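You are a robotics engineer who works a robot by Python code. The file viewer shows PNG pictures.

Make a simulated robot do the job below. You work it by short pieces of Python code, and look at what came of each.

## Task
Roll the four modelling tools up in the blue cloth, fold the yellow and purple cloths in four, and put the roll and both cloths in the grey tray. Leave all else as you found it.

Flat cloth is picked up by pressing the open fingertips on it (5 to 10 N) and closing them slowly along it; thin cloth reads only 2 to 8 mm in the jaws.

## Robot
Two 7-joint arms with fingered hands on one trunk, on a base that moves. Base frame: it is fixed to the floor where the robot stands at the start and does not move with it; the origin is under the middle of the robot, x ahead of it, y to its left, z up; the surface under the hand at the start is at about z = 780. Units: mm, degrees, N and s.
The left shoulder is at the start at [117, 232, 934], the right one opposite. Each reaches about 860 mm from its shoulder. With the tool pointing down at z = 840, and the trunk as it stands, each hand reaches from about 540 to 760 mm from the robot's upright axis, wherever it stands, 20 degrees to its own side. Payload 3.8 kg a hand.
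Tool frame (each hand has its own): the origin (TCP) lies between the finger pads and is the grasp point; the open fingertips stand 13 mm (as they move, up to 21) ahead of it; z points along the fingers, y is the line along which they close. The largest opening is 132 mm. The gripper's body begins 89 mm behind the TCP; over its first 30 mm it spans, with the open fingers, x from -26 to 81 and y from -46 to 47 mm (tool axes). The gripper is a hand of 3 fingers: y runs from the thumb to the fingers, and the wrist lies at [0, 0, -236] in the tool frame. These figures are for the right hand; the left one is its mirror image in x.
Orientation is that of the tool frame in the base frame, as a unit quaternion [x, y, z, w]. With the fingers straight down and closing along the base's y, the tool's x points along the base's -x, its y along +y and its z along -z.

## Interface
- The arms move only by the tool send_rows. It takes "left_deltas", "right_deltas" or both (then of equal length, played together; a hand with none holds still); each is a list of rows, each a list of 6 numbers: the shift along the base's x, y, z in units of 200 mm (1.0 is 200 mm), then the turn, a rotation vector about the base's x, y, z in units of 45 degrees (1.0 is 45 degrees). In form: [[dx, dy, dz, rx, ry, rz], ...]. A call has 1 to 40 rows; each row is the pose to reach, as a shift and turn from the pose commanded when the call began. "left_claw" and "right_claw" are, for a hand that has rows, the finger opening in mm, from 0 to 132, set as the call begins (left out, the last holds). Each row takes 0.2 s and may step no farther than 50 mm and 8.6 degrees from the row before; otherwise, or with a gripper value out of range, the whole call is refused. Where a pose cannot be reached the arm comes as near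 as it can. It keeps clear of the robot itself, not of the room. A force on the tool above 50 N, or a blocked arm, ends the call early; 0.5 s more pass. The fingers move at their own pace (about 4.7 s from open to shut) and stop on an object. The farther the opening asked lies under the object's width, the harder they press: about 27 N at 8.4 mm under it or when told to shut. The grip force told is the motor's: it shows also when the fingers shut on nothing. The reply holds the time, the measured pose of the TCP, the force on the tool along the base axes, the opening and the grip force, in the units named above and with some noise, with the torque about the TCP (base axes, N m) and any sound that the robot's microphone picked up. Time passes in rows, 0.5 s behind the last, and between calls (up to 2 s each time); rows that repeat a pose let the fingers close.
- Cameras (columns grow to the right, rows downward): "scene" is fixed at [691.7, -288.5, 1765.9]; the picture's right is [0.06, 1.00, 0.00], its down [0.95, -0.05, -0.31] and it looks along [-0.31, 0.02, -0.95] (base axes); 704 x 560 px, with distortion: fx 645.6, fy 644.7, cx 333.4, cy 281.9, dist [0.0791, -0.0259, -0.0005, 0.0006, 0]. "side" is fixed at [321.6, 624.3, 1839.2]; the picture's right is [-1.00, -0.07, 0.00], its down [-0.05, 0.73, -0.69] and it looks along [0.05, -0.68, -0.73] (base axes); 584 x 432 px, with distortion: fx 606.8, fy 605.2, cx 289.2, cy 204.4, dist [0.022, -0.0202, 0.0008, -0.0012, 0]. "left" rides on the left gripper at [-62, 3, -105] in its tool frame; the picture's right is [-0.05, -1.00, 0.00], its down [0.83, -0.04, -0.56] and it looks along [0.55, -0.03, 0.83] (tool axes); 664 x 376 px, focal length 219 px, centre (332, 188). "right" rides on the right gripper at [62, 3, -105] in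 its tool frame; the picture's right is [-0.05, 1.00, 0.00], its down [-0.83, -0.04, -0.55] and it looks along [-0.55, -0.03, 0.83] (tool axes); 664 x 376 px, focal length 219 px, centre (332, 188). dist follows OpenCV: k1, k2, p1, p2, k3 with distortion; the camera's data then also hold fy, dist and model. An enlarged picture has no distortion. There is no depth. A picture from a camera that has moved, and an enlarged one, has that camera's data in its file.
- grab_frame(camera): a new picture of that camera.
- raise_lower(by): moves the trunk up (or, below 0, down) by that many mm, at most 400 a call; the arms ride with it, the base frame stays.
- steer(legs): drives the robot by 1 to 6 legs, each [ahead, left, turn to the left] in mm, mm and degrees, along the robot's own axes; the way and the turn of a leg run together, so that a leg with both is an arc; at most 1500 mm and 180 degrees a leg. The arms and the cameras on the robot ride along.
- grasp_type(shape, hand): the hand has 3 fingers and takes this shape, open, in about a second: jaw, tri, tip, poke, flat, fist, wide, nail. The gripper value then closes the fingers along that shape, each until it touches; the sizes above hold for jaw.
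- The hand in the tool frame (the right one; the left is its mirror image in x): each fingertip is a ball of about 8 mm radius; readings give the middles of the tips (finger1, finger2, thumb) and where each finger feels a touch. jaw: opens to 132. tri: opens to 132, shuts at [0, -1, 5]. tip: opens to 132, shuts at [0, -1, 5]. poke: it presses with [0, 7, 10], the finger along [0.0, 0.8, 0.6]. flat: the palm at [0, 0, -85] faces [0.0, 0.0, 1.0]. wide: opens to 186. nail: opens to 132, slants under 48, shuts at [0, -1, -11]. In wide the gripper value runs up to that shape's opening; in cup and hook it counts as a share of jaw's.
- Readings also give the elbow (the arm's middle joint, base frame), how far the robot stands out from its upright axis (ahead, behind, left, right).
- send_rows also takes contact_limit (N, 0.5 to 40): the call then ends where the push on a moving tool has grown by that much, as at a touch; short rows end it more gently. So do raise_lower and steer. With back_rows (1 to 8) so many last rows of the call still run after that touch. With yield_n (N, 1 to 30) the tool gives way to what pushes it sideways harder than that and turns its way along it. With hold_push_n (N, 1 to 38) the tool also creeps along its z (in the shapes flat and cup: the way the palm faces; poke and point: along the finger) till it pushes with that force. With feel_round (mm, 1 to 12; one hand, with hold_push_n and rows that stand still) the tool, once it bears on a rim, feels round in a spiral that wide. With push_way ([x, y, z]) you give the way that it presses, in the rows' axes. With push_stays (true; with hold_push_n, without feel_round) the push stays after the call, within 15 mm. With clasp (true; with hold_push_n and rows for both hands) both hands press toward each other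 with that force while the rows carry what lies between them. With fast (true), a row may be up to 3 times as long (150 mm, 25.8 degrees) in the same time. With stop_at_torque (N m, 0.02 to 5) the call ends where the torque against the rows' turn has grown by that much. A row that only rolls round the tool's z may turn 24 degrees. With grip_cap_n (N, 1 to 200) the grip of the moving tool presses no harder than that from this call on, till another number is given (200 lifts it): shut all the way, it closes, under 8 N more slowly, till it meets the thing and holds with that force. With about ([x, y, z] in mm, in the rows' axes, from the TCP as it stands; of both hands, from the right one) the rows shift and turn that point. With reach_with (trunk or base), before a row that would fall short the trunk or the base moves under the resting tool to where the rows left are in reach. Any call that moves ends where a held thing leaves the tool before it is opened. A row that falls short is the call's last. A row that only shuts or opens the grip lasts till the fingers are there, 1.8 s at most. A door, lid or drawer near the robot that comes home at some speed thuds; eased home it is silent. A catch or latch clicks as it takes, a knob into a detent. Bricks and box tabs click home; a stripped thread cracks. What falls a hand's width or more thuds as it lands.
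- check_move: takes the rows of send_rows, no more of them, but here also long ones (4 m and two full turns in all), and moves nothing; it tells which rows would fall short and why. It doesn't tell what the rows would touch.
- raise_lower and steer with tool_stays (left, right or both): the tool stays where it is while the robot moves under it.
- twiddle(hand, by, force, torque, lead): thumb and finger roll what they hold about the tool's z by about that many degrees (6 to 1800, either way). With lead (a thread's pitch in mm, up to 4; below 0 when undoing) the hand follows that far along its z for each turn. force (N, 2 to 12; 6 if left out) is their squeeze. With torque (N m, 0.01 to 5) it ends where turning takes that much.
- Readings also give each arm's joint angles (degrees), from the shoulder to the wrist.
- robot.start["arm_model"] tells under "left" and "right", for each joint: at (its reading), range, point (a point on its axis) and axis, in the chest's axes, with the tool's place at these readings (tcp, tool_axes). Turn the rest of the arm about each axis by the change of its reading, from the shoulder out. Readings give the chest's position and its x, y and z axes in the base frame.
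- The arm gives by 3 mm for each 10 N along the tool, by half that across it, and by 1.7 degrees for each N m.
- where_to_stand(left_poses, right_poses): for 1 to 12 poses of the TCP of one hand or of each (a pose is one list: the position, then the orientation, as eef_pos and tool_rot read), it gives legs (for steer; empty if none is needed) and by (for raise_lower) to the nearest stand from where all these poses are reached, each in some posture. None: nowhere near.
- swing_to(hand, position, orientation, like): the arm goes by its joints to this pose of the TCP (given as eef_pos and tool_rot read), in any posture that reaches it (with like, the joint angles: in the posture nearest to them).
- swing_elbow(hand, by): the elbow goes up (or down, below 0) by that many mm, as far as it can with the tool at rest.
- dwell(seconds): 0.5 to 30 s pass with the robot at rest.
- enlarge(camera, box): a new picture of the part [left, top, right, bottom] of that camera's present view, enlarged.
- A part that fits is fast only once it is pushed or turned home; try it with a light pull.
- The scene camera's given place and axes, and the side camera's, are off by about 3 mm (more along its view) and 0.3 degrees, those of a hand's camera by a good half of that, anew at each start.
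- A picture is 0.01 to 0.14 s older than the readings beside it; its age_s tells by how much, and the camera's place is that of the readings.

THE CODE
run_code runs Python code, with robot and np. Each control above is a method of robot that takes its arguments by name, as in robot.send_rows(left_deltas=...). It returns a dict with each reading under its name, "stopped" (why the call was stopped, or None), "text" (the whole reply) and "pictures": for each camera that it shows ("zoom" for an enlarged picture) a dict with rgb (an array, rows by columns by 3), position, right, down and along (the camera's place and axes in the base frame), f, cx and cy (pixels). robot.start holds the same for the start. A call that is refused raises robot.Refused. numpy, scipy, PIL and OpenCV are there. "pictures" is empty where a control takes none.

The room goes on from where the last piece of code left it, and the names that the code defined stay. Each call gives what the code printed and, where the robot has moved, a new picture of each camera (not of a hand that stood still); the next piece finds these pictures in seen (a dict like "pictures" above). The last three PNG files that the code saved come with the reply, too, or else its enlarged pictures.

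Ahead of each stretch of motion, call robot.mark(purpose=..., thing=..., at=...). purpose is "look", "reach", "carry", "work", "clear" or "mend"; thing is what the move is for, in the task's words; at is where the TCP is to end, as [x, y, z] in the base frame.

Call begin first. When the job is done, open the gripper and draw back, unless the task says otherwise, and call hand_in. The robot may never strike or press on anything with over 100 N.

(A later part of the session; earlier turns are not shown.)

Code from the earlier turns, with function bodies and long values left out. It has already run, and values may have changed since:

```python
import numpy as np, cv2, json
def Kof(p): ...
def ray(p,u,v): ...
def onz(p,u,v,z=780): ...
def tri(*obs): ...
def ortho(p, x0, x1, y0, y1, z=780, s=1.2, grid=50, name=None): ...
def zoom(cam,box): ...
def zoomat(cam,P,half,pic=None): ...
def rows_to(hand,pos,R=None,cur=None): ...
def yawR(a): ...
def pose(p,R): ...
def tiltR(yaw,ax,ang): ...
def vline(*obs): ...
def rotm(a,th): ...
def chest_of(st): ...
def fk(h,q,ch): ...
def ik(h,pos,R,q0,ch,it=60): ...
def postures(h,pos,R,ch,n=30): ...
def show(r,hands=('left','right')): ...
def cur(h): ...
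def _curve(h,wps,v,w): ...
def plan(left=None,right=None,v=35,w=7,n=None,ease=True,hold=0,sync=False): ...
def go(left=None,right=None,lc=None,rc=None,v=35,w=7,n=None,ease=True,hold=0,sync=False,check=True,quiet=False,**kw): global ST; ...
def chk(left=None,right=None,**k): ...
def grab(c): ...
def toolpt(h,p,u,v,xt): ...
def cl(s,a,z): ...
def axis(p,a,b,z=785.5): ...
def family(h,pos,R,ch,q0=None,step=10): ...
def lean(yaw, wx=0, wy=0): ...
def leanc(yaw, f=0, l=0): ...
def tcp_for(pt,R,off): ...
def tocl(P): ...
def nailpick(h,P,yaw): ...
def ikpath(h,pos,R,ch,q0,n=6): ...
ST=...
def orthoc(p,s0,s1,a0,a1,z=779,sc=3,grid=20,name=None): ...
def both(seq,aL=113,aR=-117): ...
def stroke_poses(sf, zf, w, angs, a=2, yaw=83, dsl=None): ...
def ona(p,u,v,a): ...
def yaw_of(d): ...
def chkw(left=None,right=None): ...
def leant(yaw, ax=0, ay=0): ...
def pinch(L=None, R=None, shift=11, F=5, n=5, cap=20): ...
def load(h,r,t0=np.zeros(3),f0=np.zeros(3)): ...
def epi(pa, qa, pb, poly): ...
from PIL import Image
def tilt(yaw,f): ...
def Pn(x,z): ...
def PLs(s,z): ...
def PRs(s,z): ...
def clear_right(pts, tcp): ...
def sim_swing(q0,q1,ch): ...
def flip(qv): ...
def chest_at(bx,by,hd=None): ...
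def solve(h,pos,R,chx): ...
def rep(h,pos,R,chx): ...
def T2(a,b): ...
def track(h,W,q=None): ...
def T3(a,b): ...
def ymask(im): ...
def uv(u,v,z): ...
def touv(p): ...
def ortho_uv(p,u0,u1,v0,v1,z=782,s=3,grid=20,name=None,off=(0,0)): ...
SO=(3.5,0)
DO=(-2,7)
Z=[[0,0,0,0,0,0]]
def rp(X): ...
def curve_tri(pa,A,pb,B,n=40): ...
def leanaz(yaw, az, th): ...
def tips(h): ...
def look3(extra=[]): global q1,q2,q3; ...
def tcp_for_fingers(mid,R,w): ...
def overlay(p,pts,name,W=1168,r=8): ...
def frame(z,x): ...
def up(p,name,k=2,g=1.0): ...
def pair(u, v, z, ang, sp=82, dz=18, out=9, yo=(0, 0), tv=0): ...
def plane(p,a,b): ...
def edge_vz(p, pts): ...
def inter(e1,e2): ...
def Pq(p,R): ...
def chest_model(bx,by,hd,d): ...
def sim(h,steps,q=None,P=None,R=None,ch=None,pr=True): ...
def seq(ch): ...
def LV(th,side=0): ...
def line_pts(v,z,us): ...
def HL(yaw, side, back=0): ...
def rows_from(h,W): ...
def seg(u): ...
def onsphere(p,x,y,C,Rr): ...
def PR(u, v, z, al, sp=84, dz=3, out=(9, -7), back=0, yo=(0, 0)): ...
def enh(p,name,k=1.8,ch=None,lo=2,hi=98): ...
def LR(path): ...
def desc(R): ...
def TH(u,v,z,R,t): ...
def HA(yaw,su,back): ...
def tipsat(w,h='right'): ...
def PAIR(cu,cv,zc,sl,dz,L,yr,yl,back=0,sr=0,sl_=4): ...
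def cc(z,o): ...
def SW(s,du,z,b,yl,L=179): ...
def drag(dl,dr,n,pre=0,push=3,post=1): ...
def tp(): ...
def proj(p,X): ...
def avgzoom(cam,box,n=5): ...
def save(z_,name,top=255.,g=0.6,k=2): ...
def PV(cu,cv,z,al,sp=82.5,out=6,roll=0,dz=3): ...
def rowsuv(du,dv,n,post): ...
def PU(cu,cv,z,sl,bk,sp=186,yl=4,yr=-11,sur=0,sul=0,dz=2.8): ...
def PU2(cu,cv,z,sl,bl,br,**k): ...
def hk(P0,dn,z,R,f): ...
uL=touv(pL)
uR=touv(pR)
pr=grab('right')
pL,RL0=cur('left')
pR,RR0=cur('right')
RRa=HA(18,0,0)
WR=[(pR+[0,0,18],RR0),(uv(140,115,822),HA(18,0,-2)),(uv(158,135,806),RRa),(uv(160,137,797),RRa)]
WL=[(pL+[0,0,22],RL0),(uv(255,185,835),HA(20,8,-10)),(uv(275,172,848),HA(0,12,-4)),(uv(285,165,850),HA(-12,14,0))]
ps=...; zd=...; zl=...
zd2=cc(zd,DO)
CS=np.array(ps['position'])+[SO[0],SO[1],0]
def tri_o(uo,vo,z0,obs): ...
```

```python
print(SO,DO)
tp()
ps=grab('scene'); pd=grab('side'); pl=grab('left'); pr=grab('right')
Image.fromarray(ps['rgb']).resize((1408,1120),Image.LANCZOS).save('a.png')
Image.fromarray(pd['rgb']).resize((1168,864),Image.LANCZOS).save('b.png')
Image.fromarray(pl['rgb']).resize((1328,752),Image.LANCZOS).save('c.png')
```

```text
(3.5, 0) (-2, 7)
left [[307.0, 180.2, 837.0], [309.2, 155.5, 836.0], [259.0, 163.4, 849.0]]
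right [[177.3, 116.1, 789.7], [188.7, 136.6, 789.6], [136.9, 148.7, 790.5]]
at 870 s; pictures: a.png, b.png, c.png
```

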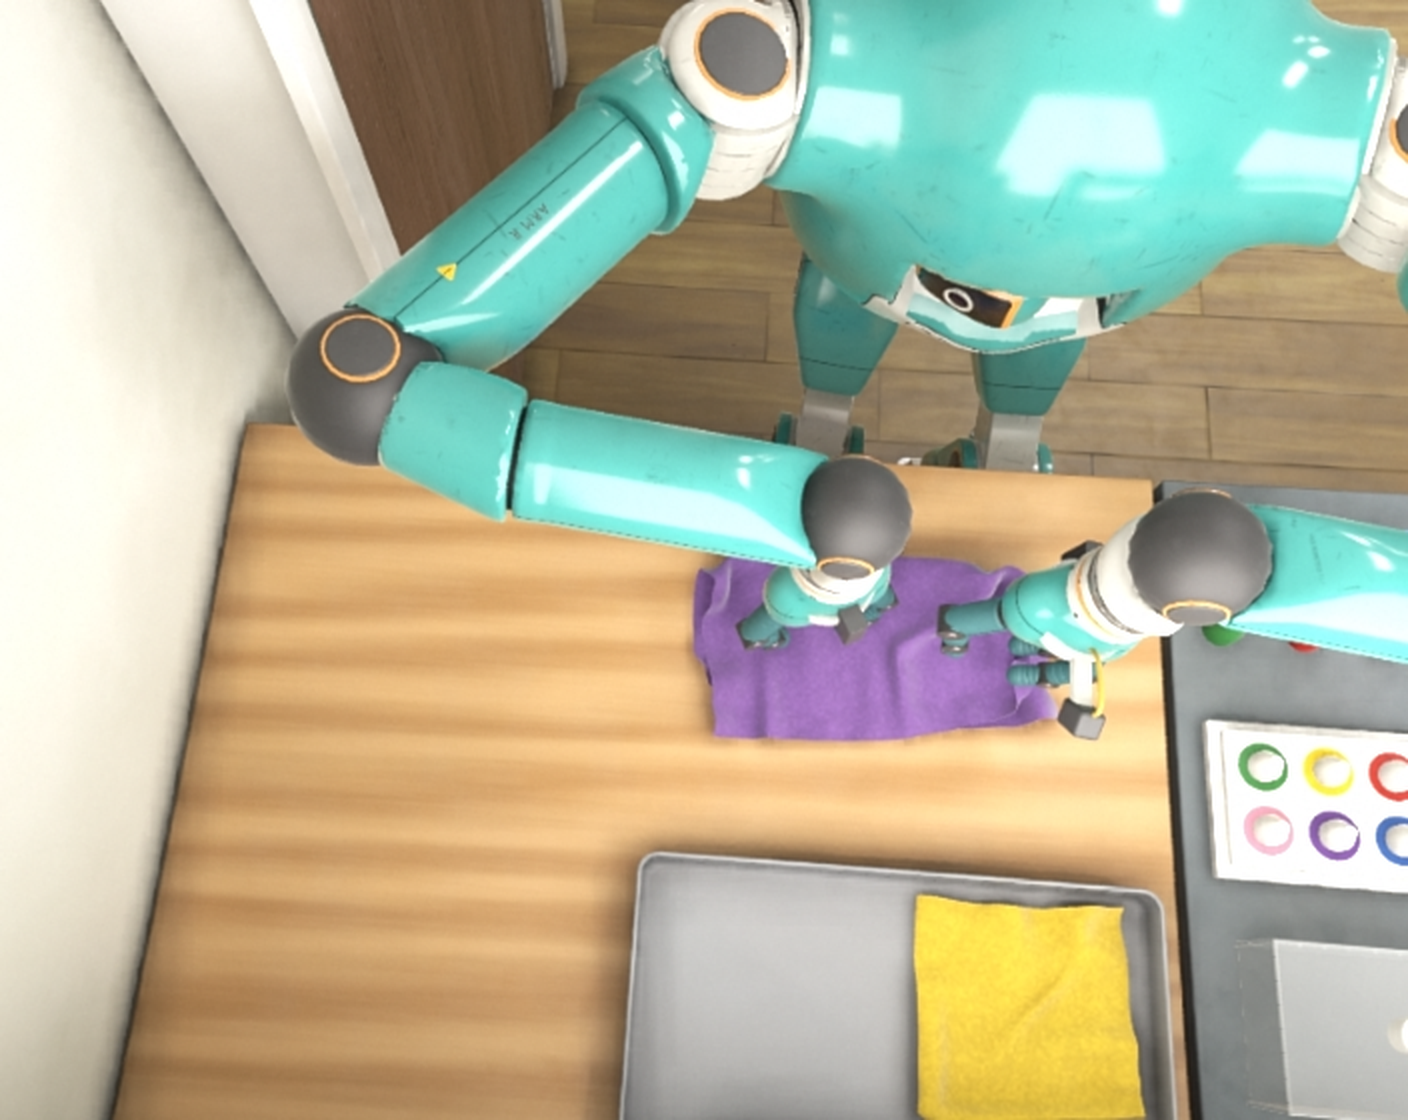

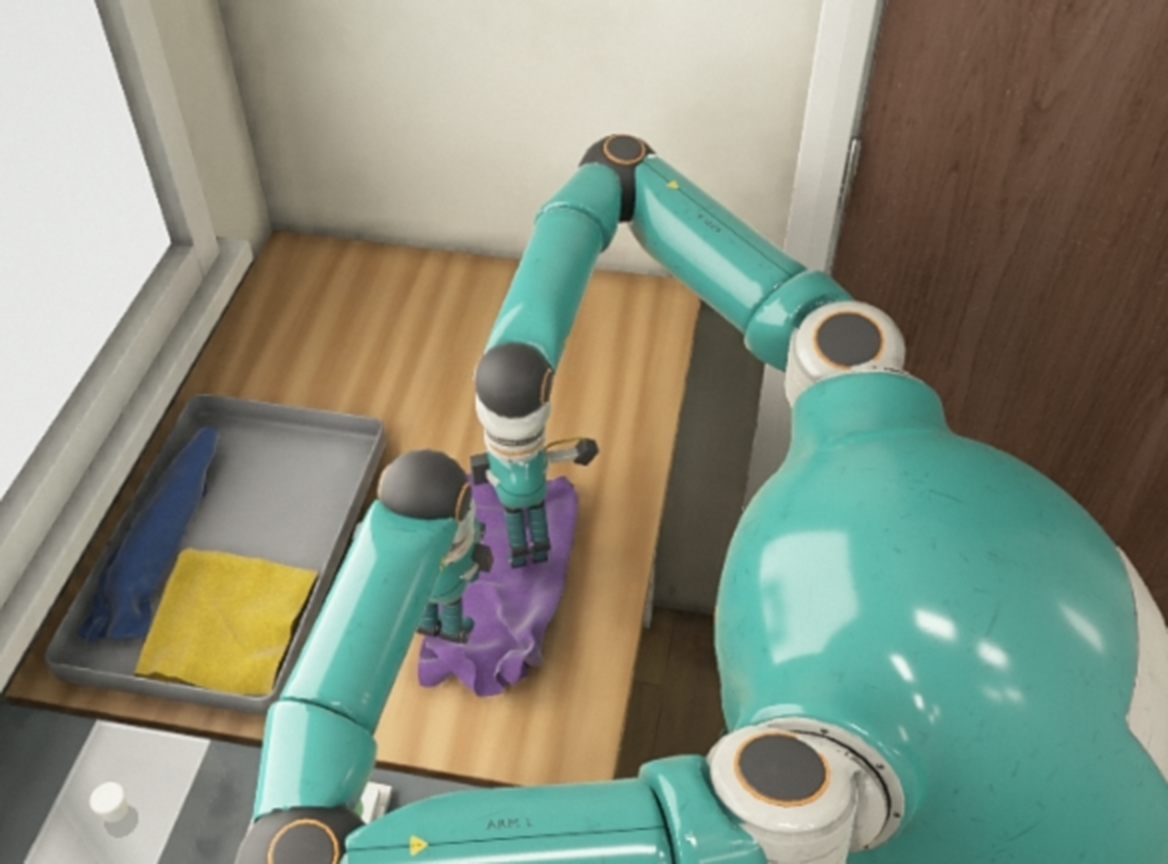

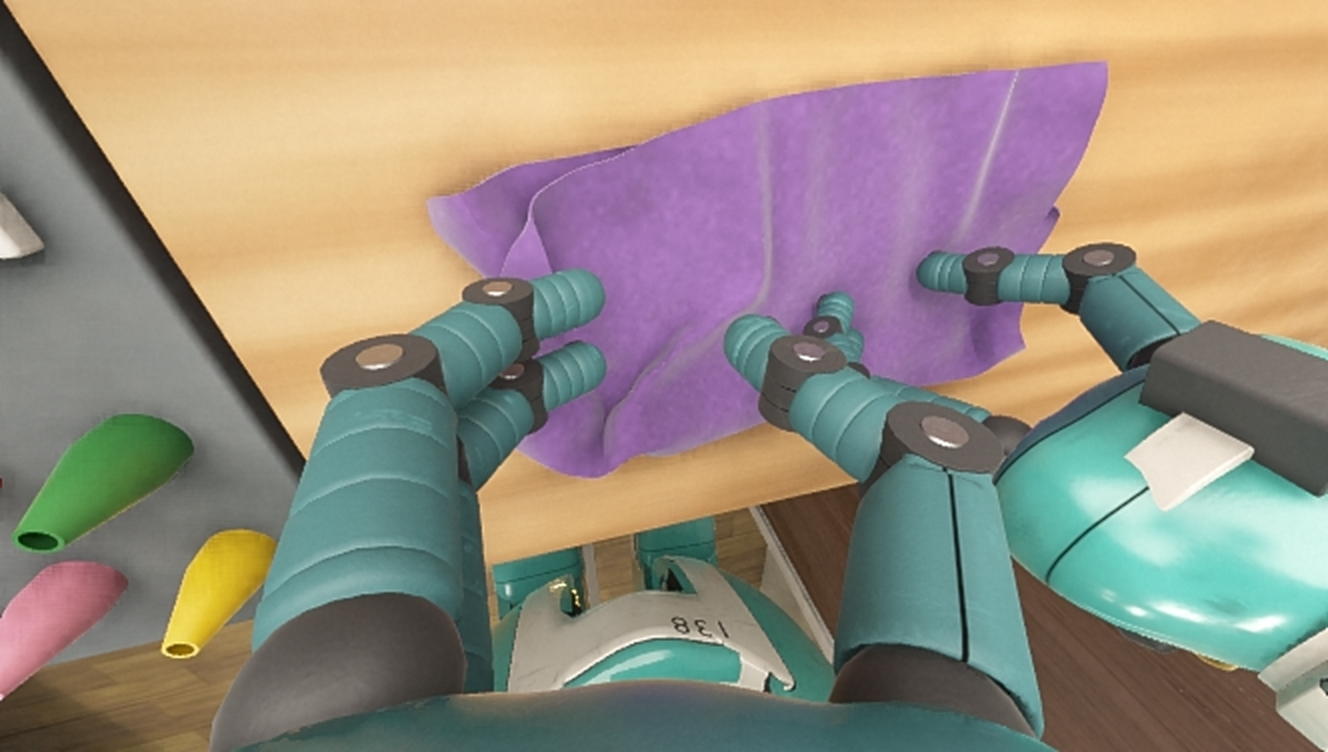

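```python
zd=avgzoom('side',[195,270,305,355]); save(zd,'a.png',k=2,g=0.7)
zs=avgzoom('scene',[430,260,560,380]); save(zs,'b.png',k=2,g=0.7)
zr=avgzoom('right',[330,40,664,300]); save(zr,'c.png',k=2,g=0.7)
print(zd['rgb'].shape,zs['rgb'].shape,zr['rgb'].shape)
```

```text
(436, 584, 3) (563, 704, 3) (376, 664, 3)
at 870 s; pictures: a.png, b.png, c.png
```

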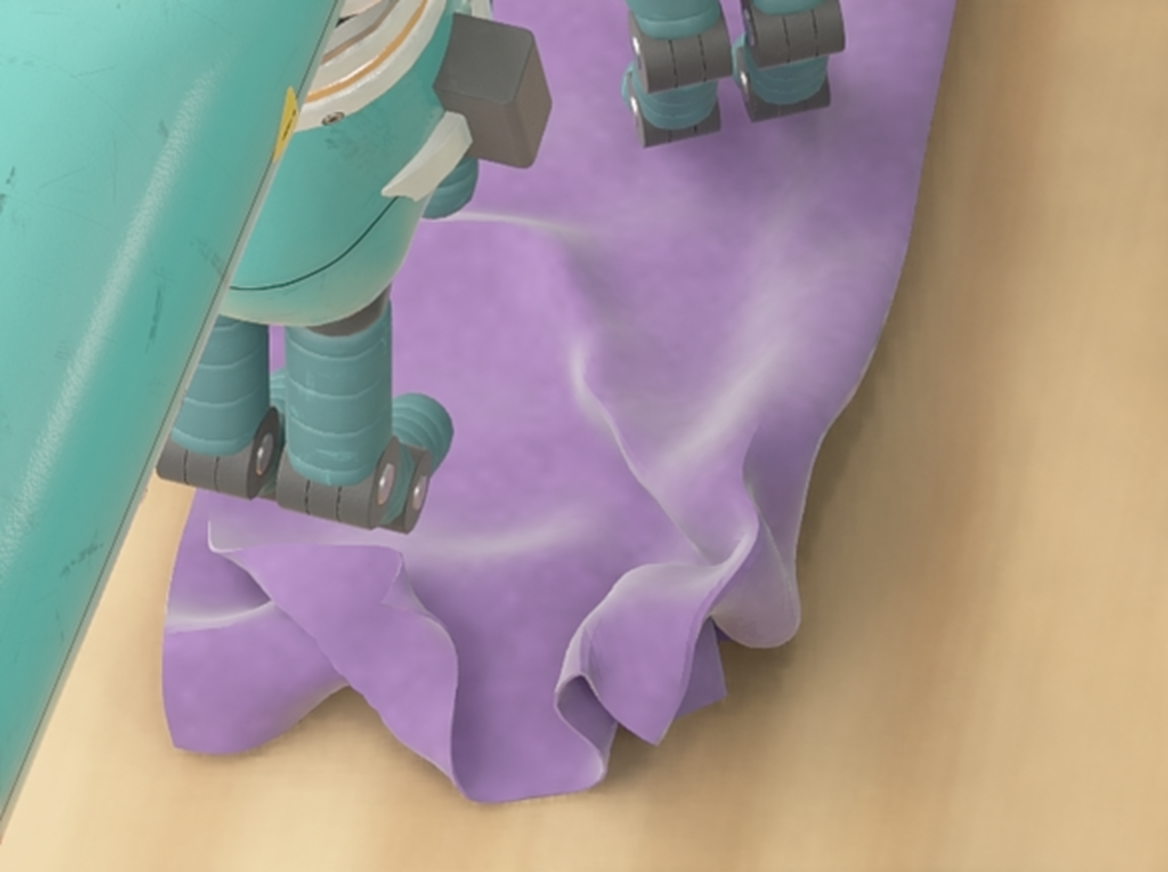

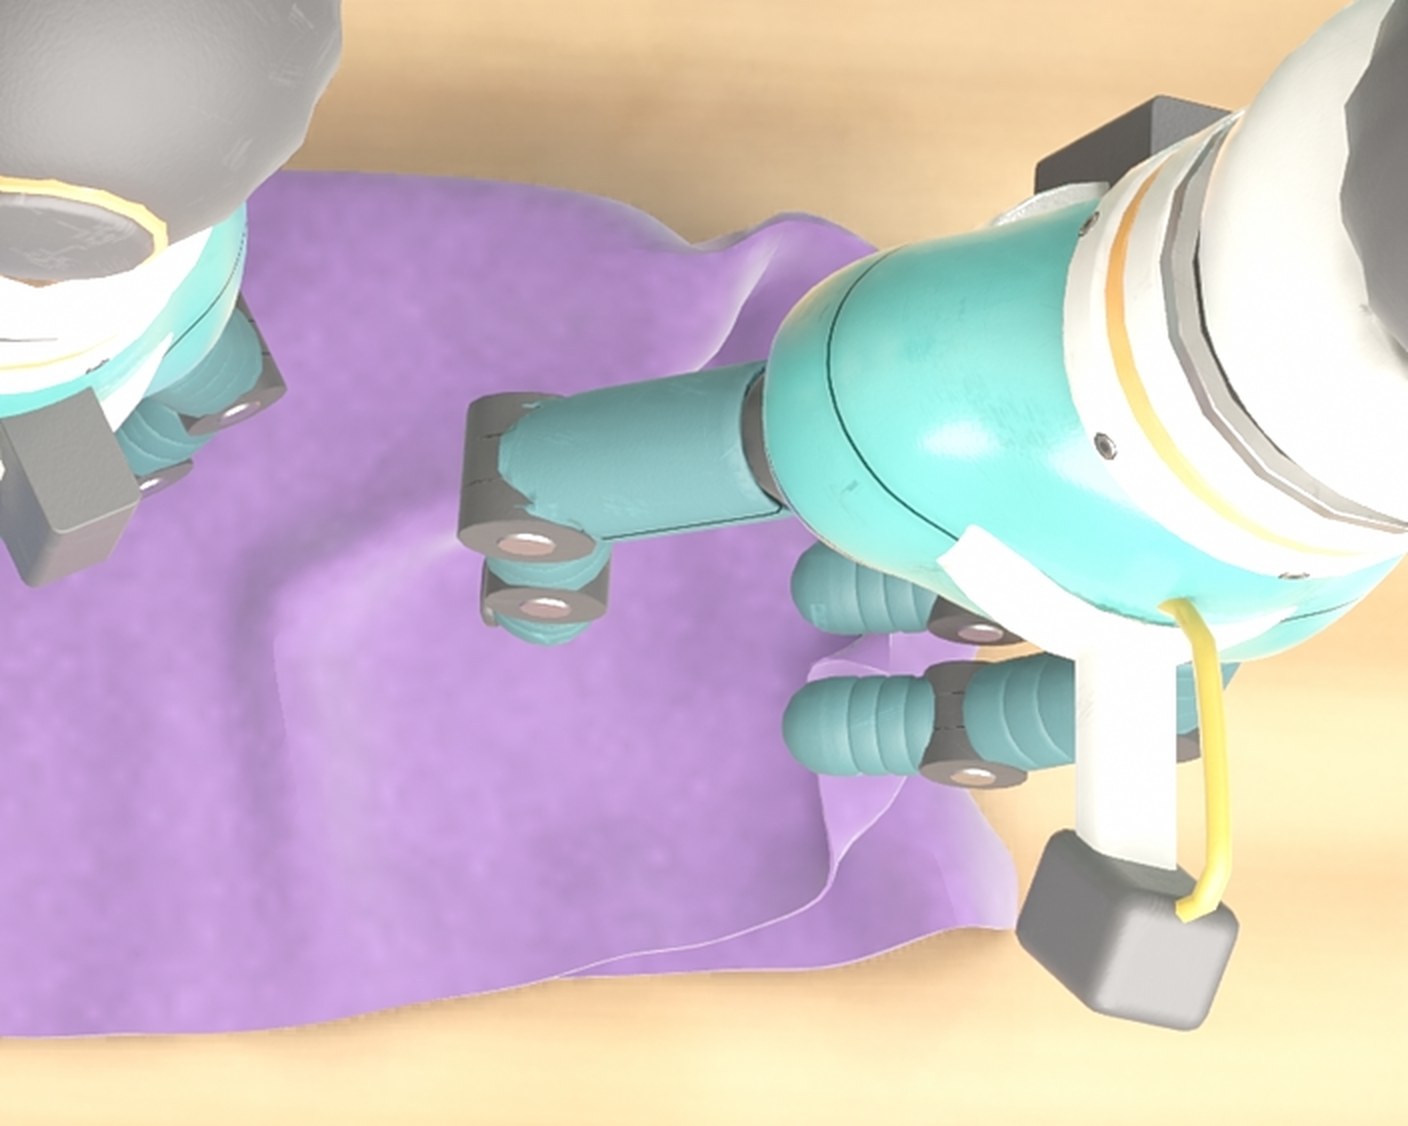

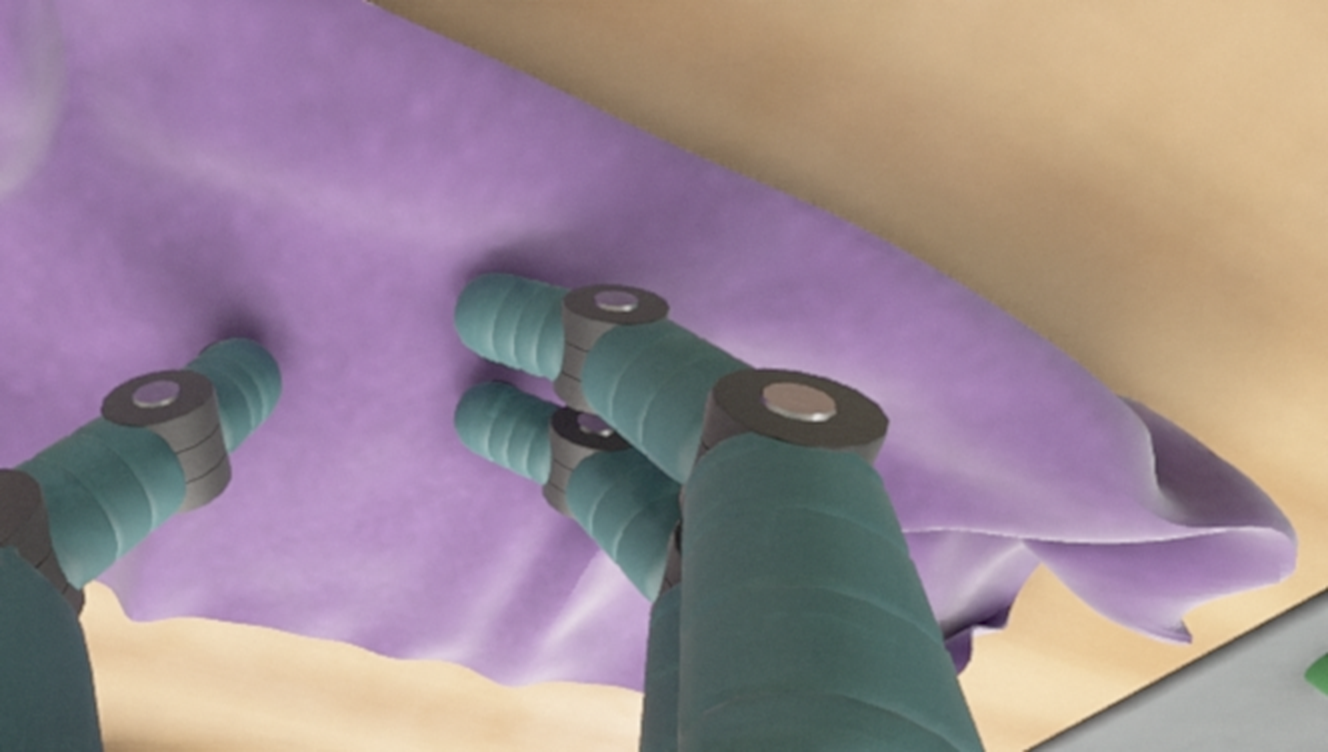

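```python
robot.mark(purpose='mend',thing='purple cloth',at=[float(x) for x in uv(286,144,800)])
r=robot.grasp_type(shape='poke',hand='left'); ST.update(r); show(r,['left']); tp()
P,R=cur('left'); print([R.inv().apply(np.array(t)-P).round(1).tolist() for t in tips('left')])
Ra=HA(-30,6,0)
track('left',[TH(286,144,800,Ra,np.array([0,1,5.])),TH(372,195,795,Ra,np.array([0,1,5.]))])
```

```text
t 871.9 stopped None
left pos [478.6, -41.3, 847.3] z [-0.03 -0.24 -0.97] y [ 0.2   0.95 -0.24] w 0.0 gf 0.0 F [-0.4, -0.2, -0.8] elb [522.8, 309.1, 1040.0] q [118, 55, -65, 120, -82, 82, 1]
left [[303.4, 178.7, 861.0], [306.2, 154.5, 860.7], [313.1, 167.8, 856.5]]
right [[177.5, 115.3, 790.1], [188.5, 136.5, 789.9], [136.7, 148.8, 790.8]]
[[-11.7, 15.5, -17.7], [12.6, 16.3, -18.0], [0.0, 25.0, -15.6]]
l [457. -38. 805.] err 0.0 [118, 49, -71, 121, -87, 86, -11] elb [ 529.  277. 1028.] 
l [518.  41. 800.] err 0.0 [113, 64, -69, 120, -85, 85, -27] elb [ 507.  364. 1028.]
at 872 s; pictures: scene, left, side
```

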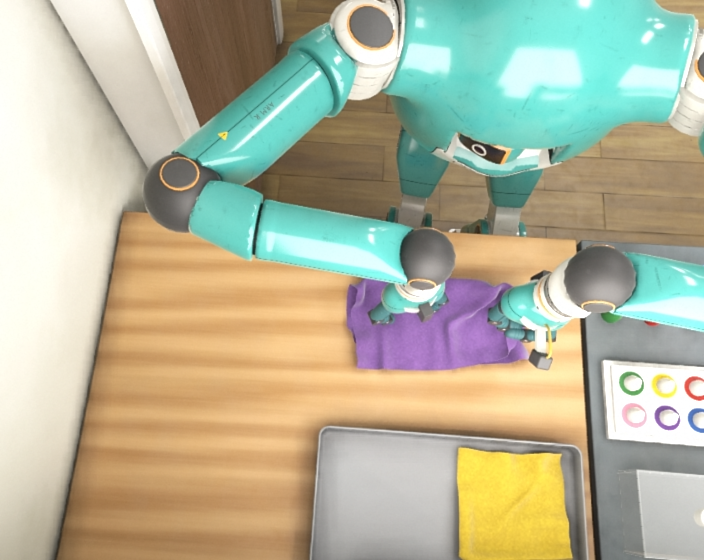

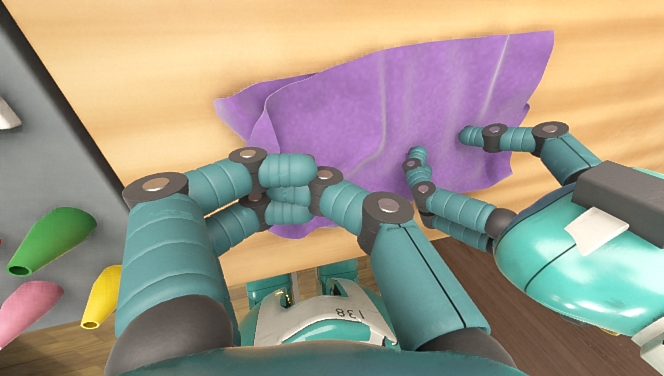

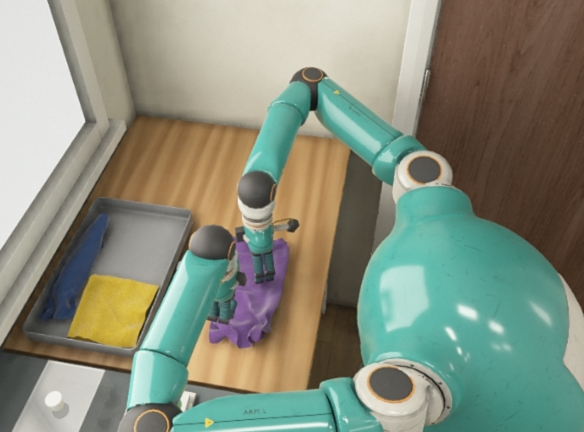

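```python
print(r['text'])
r2=robot.grab_frame(camera='left'); print(r2['text'])
zd=avgzoom('side',[195,260,305,345]); save(zd,'a.png',k=2,g=0.7)
zs=avgzoom('scene',[450,260,580,380]); save(zs,'b.png',k=1.5,g=0.7)
up(r2['pictures']['left'],'c.png')
```

```text
t: 871.9
left_eef_pos: [478.6, -41.3, 847.3]
left_tool_rot: [0.102, 0.987, -0.12, -0.004]
left_wrist_force: [-0.4, -0.2, -0.8]
left_torque: [0.01, -0.07, 0.01]
left_gripper_width: 0.0
left_grasp_force: 0.0
left_shape: poke
left_fingertips: [[-11.7, 15.5, -17.7], [12.6, 16.3, -18.0], [0.0, 25.0, -15.6]]
left_joint angles: [118.0, 54.9, -65.4, 119.5, -82.4, 82.4, 1.0]
left_elbow: [522.8, 309.1, 1040.0]
right_eef_pos: [434.8, -162.0, 795.0]
right_tool_rot: [-0.157, 0.988, 0.002, 0.0]
right_wrist_force: [-1.2, -0.5, 6.5]
right_torque: [0.07, 0.0, 0.01]
right_gripper_width: 33.8
right_grasp_force: 0.0
right_shape: jaw
right_fingertips: [[12.3, 25.0, 5.0], [-11.6, 26.0, 5.2], [-0.7, -26.1, 4.1]]
right_joint angles: [119.3, 66.8, -77.6, 129.0, -83.4, 84.4, 150.0]
right_elbow: [346.0, -447.8, 1056.0]
trunk travel left (down, up): [-303.0, 178.0]
robot x, y, heading: [63.6, 29.9, -11.0]
stands out: [500.0, 290.0, 420.0, 480.0]
chest position: [117.6, 19.4, 1005.3]
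chest axes: [[0.8304, -0.1592, -0.5339], [0.1883, 0.9821, 0.0], [0.5243, -0.1005, 0.8456]]
stops so far: 2
taken
at 872 s; pictures: a.png, b.png, c.png
```

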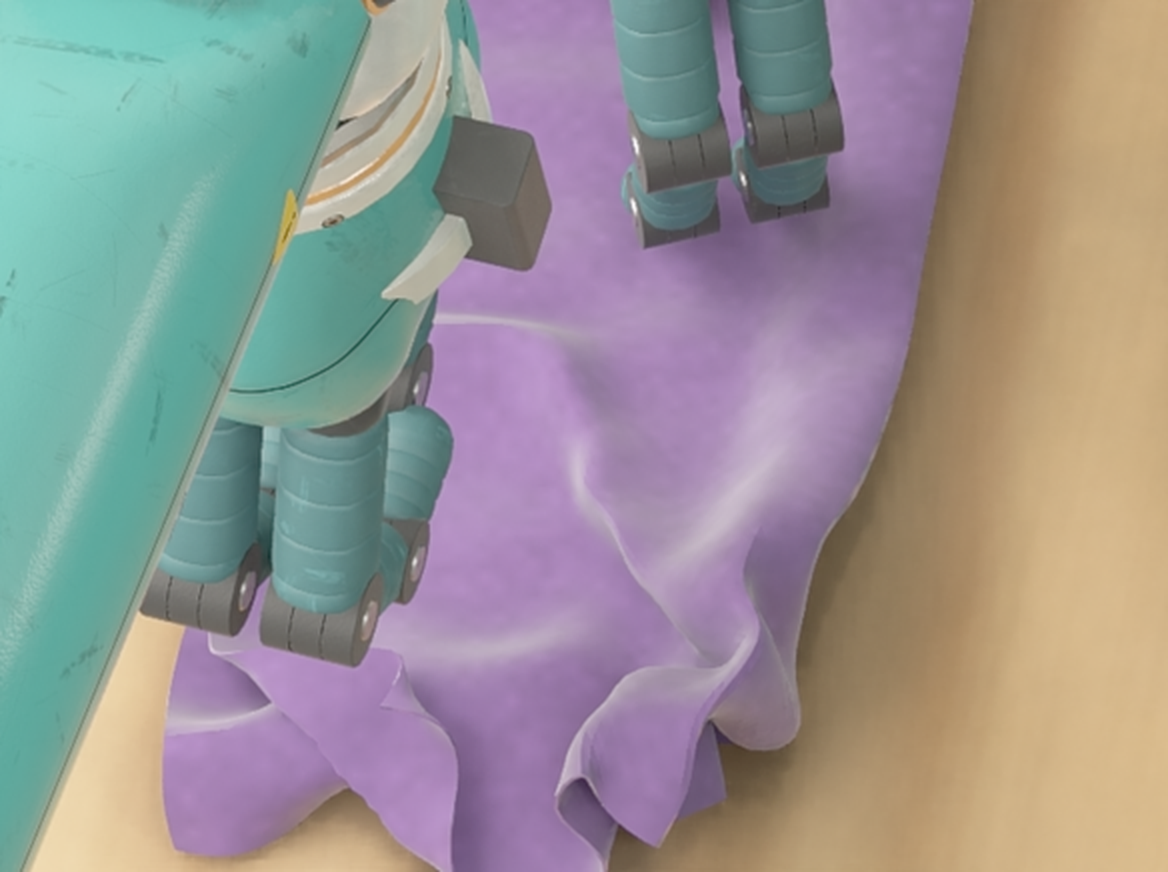

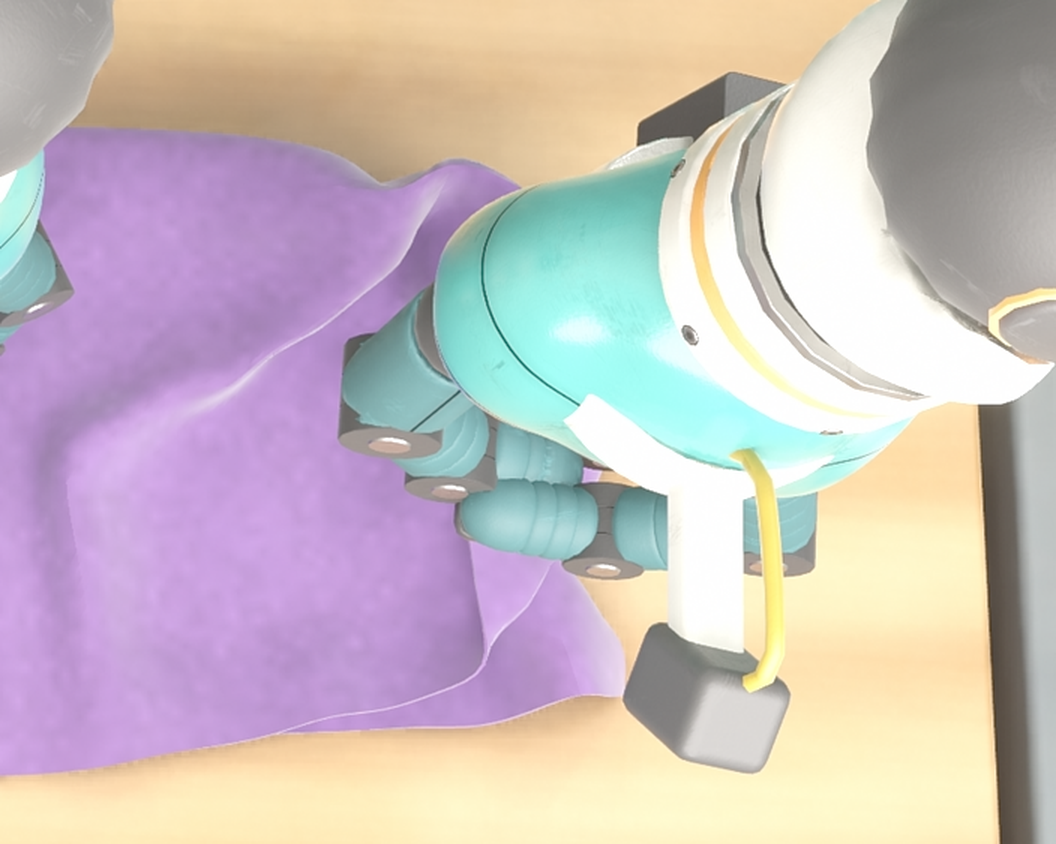

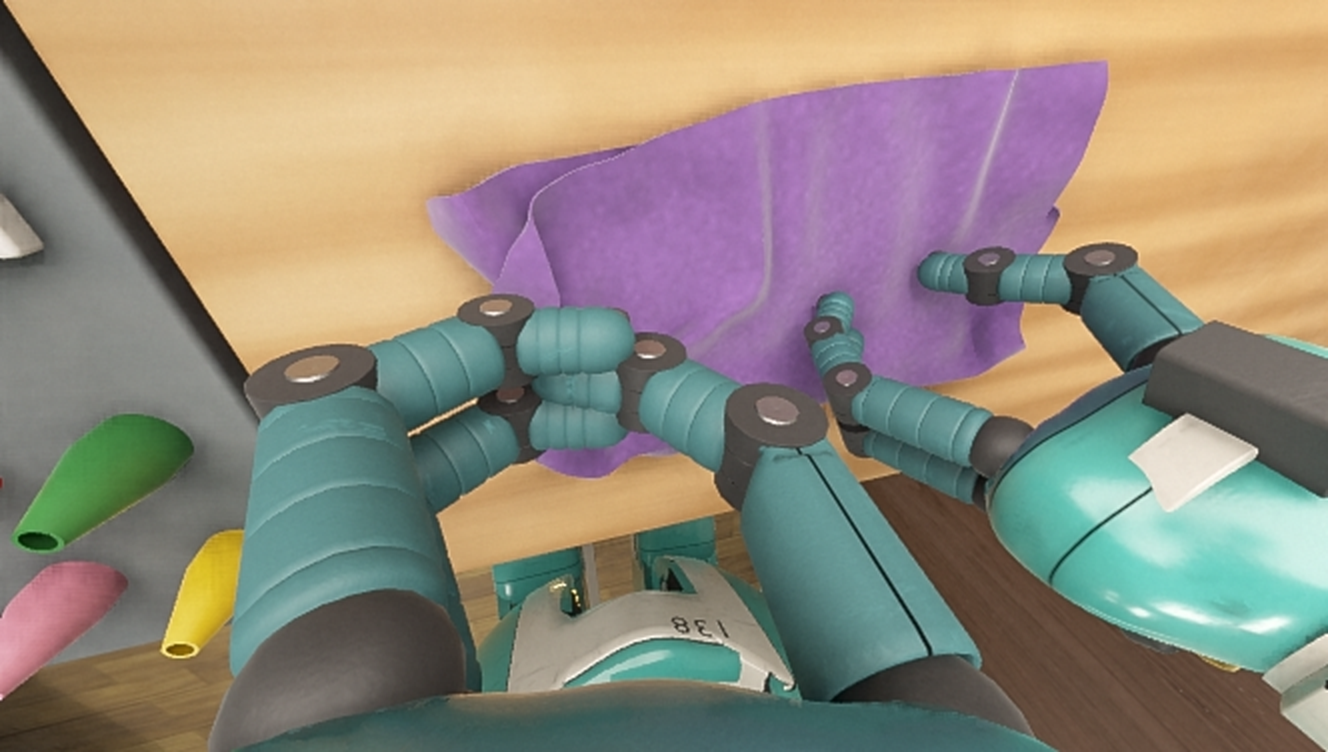

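```python
Ra=HA(-30,4,0); tk=np.array([0,1,5.])
r=go(left=[TH(284,143,822,Ra,tk)],lc=132,v=12,w=5,hold=2)
print(r['left_fingertips'],r['left_shape']); tp()
```

```text
t 874.0 stopped None
left pos [455.5, -40.8, 827.3] z [-0.01 -0.07 -1.  ] y [ 0.5   0.86 -0.07] w 0.0 gf 0.1 F [-0.5, -0.1, -0.6] elb [528.8, 266.0, 1046.2] q [121, 48, -70, 119, -83, 88, -11]
  >> ["left joints allow a turn about the tool's z of: [160.0, -180.0]", 'stops so far: 2']
[[-11.1, 16.6, -21.1], [11.5, 17.2, -20.8], [0.2, 25.5, -19.0]] poke
left [[295.2, 159.5, 847.5], [304.6, 138.9, 846.6], [307.6, 152.6, 844.5]]
right [[177.5, 115.6, 790.7], [188.0, 137.6, 789.8], [136.8, 149.1, 791.4]]
at 874 s; pictures: scene, left, side
```

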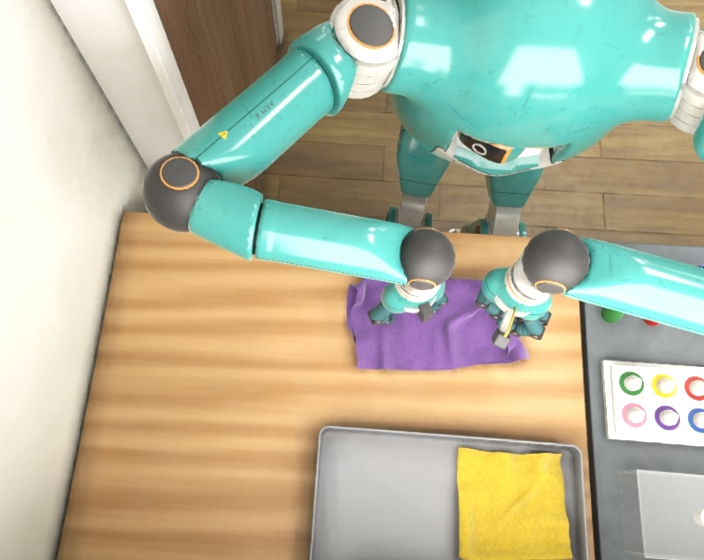

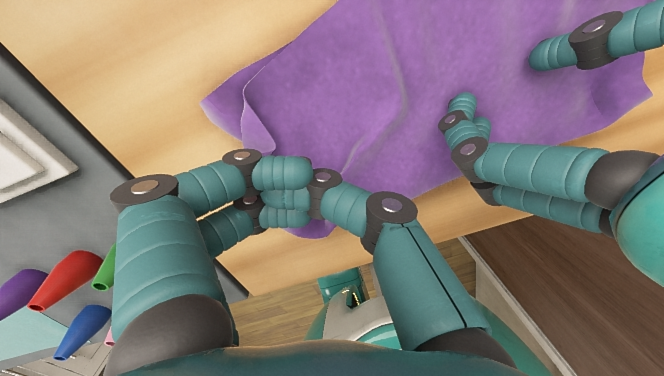

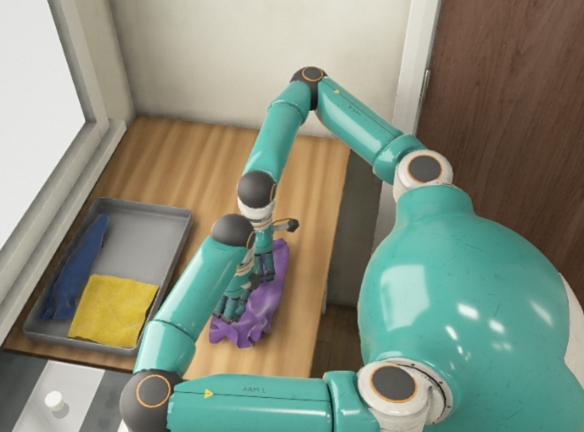

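```python
Rb=HA(50,2,0)
track('left',[(uv(292,148,850),Rb),(uv(290,146,796),Rb),(uv(362,192,796),Rb)])
r=go(left=[(uv(292,148,850),Rb)],v=20,w=8)
r=robot.grasp_type(shape='jaw',hand='left'); ST.update(r); show(r,['left']); print(r['left_fingertips']); tp()
```

```text
l [462. -33. 850.] err 0.0 [127, 49, -73, 117, -78, 89, 67] elb [ 524.  268. 1077.] 
l [460. -34. 796.] err 0.0 [122, 48, -77, 119, -85, 85, 69] elb [ 529.  265. 1048.] 
l [514.  31. 796.] err 0.0 [119, 61, -77, 119, -84, 84, 55] elb [ 514.  338. 1048.] 
t 876.8 stopped None
left pos [461.7, -32.1, 849.7] z [-0.   -0.04 -1.  ] y [-0.77  0.64 -0.02] w 0.0 gf 0.0 F [-0.6, 0.0, -0.8] elb [525.1, 268.0, 1076.0] q [127, 49, -73, 117, -78, 89, 68]
  >> ["left joints allow a turn about the tool's z of: [240.0, -110.0]", 'stops so far: 2']
t 877.7 stopped None
left pos [461.7, -32.1, 849.7] z [-0.   -0.03 -1.  ] y [-0.76  0.64 -0.02] w 132.1 gf 0.0 F [-0.5, -0.1, -1.0] elb [524.9, 267.9, 1075.0] q [127, 50, -73, 117, -78, 89, 67]
[[-11.2, 75.7, 4.3], [12.4, 75.2, 5.2], [0.4, -75.2, 4.7]]
left [[342.7, 90.5, 843.6], [322.6, 78.0, 843.3], [250.8, 210.6, 846.6]]
right [[177.5, 115.7, 790.4], [187.4, 137.8, 789.7], [136.7, 149.0, 791.1]]
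at 878 s; pictures: scene, left, side
```

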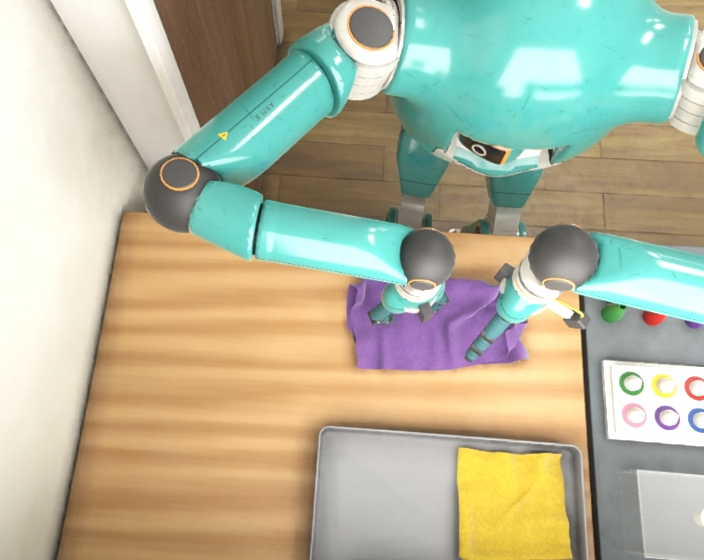

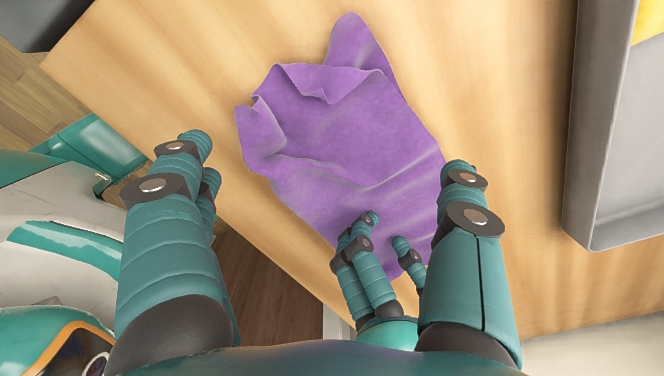

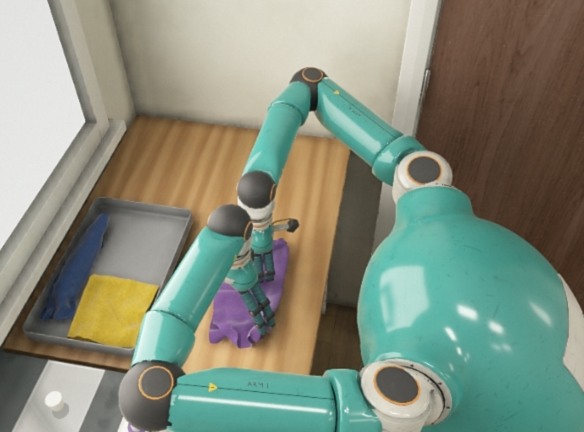

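```python
zl=avgzoom('left',[210,0,450,200]); save(zl,'a.png',k=2.2,g=0.9)
zd=avgzoom('side',[195,270,305,355]); save(zd,'b.png',k=2,g=0.7)
print(zl['rgb'].shape)
```

```text
(376, 664, 3)
at 878 s; pictures: a.png, b.png
```

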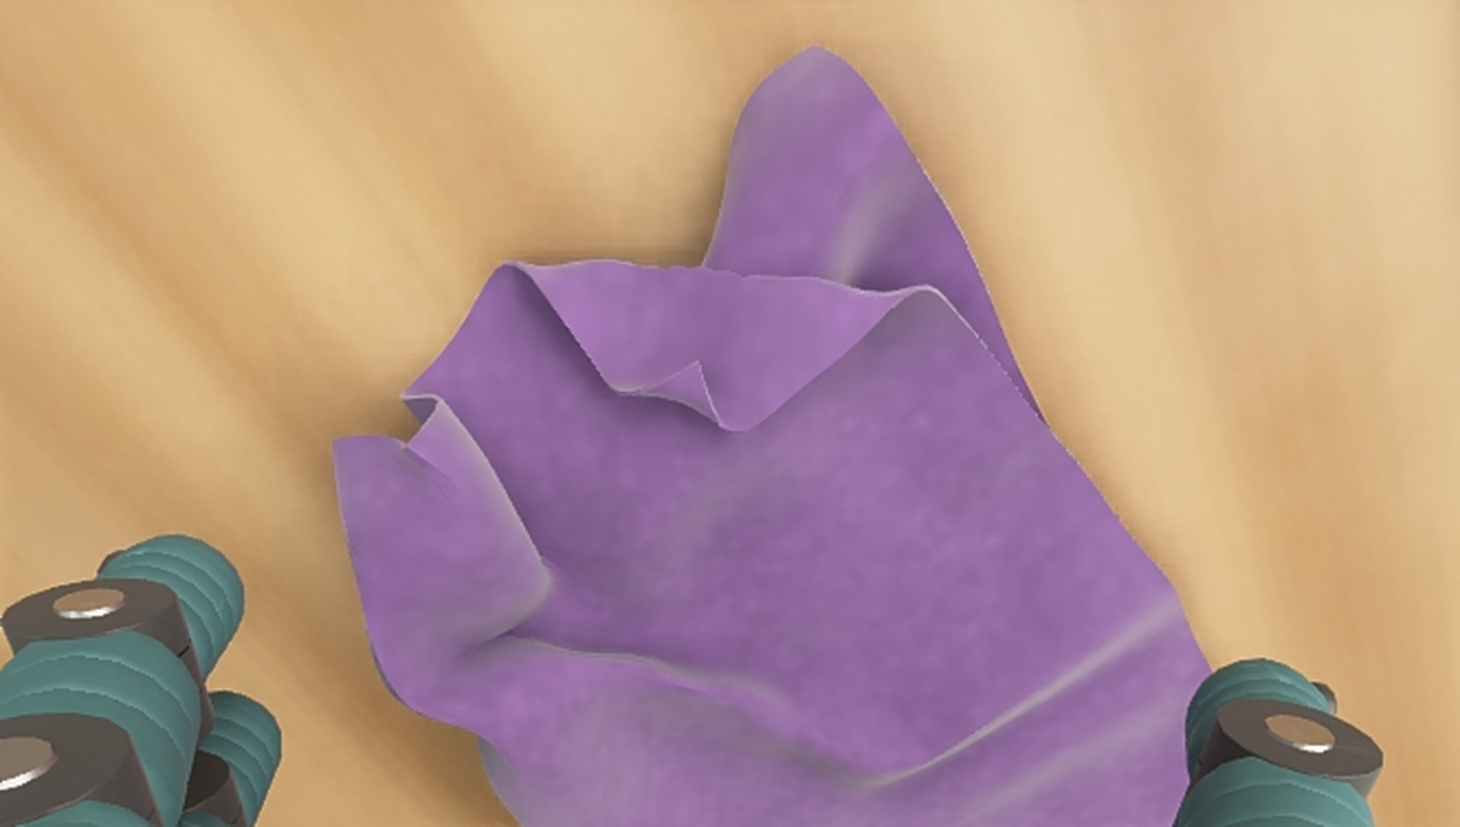

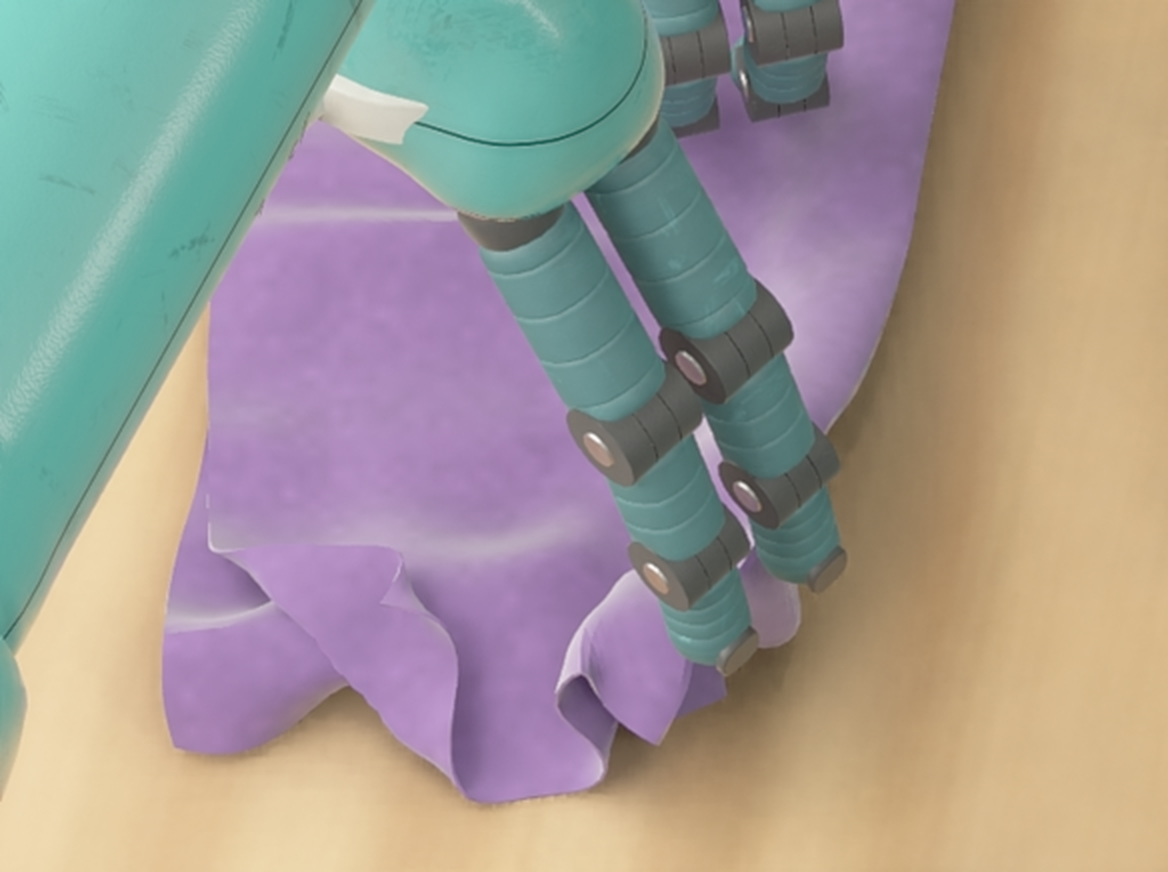

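```python
def T2(a,b,ka=2.2,kb=2,pa=None,pb=None):
    X,e=tri((pa or zl,a[0]/ka,a[1]/ka),(pb or zd,b[0]/kb,b[1]/kb)); return np.r_[touv(X),X[2]].round(0).tolist(),e
for n,a,b in [('tip',(699,362),(383,603)),('bend hem',(735,430),(402,552)),('bend edge',(617,390),(455,645)),('H1',(925,288),(212,550)),('H2',(510,264),(470,800)),('curl bot',(402,397),(605,775)),('curl top',(438,398),(585,675)),('curl top2',(438,398),(557,695)),('fold corner',(333,440),(657,743)),('T corner',(815,46),(175,745)),('curl inner',(548,575),(625,572))]:
    print(n,T2(a,b))
im=ortho_uv(zl,240,400,50,230,z=783,s=6,grid=10,name='a.png')
```

```text
tip ([326.0, 161.0, 812.0], [0.7, 0.7])
bend hem ([314.0, 160.0, 812.0], [1.1, 1.1])
bend edge ([327.0, 147.0, 804.0], [0.7, 0.7])
H1 ([318.0, 195.0, 809.0], [1.1, 1.1])
H2 ([349.0, 139.0, 786.0], [0.7, 0.7])
curl bot ([343.0, 114.0, 794.0], [0.3, 0.3])
curl top ([338.0, 122.0, 812.0], [5.0, 5.0])
curl top2 ([340.0, 124.0, 812.0], [1.9, 1.9])
fold corner ([343.0, 104.0, 806.0], [1.7, 1.7])
T corner ([350.0, 196.0, 790.0], [0.8, 0.8])
curl inner ([307.0, 119.0, 804.0], [1.9, 1.9])
Traceback (most recent call last):
  File "code452", line 5, in <module>
    im=ortho_uv(zl,240,400,50,230,z=783,s=6,grid=10,name='a.png')
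  File "code165", line 15, in ortho_uv
    if name: Image.fromarray(im).save(name)
             ~~~~~~~~~~~~~~~^^^^
TypeError: Cannot handle this data type: (1, 1, 3), <f8
at 878 s; pictures: none, as the robot has not moved
```

```python
def rows_to(h,pts):
    P,R=cur(h); out=[]
    for p in pts: out.append(list(map(float,np.r_[(np.array(p)-P)/200,0,0,0])))
    return out
P,R=cur('left'); Q=uv(288,145,797)
ss=[0.004*k for k in range(1,13)]+list(0.05+0.95*(0.5-0.5*np.cos(np.pi*np.arange(1,12)/11)))
r=robot.send_rows(left_deltas=rows_to('left',[P+(Q-P)*s for s in ss]),left_claw=4); ST.update(r); show(r,['left']); tp()
zl=avgzoom('left',[190,60,470,290]); save(zl,'a.png',k=2,g=0.9)
zd=avgzoom('side',[195,270,305,355]); save(zd,'b.png',k=2,g=0.7)
```

```text
t 887.3 stopped None
left pos [457.7, -36.1, 797.4] z [-0.   -0.03 -1.  ] y [-0.76  0.65 -0.02] w 5.0 gf 0.0 F [-0.5, -0.2, -0.7] elb [529.1, 262.0, 1050.2] q [123, 47, -78, 119, -85, 84, 69]
left [[302.5, 143.4, 791.8], [283.3, 129.3, 792.7], [282.0, 154.0, 793.0]]
right [[177.6, 115.6, 790.8], [187.5, 137.8, 790.0], [136.9, 149.1, 791.3]]
at 887 s; pictures: scene, left, side, a.png, b.png
```

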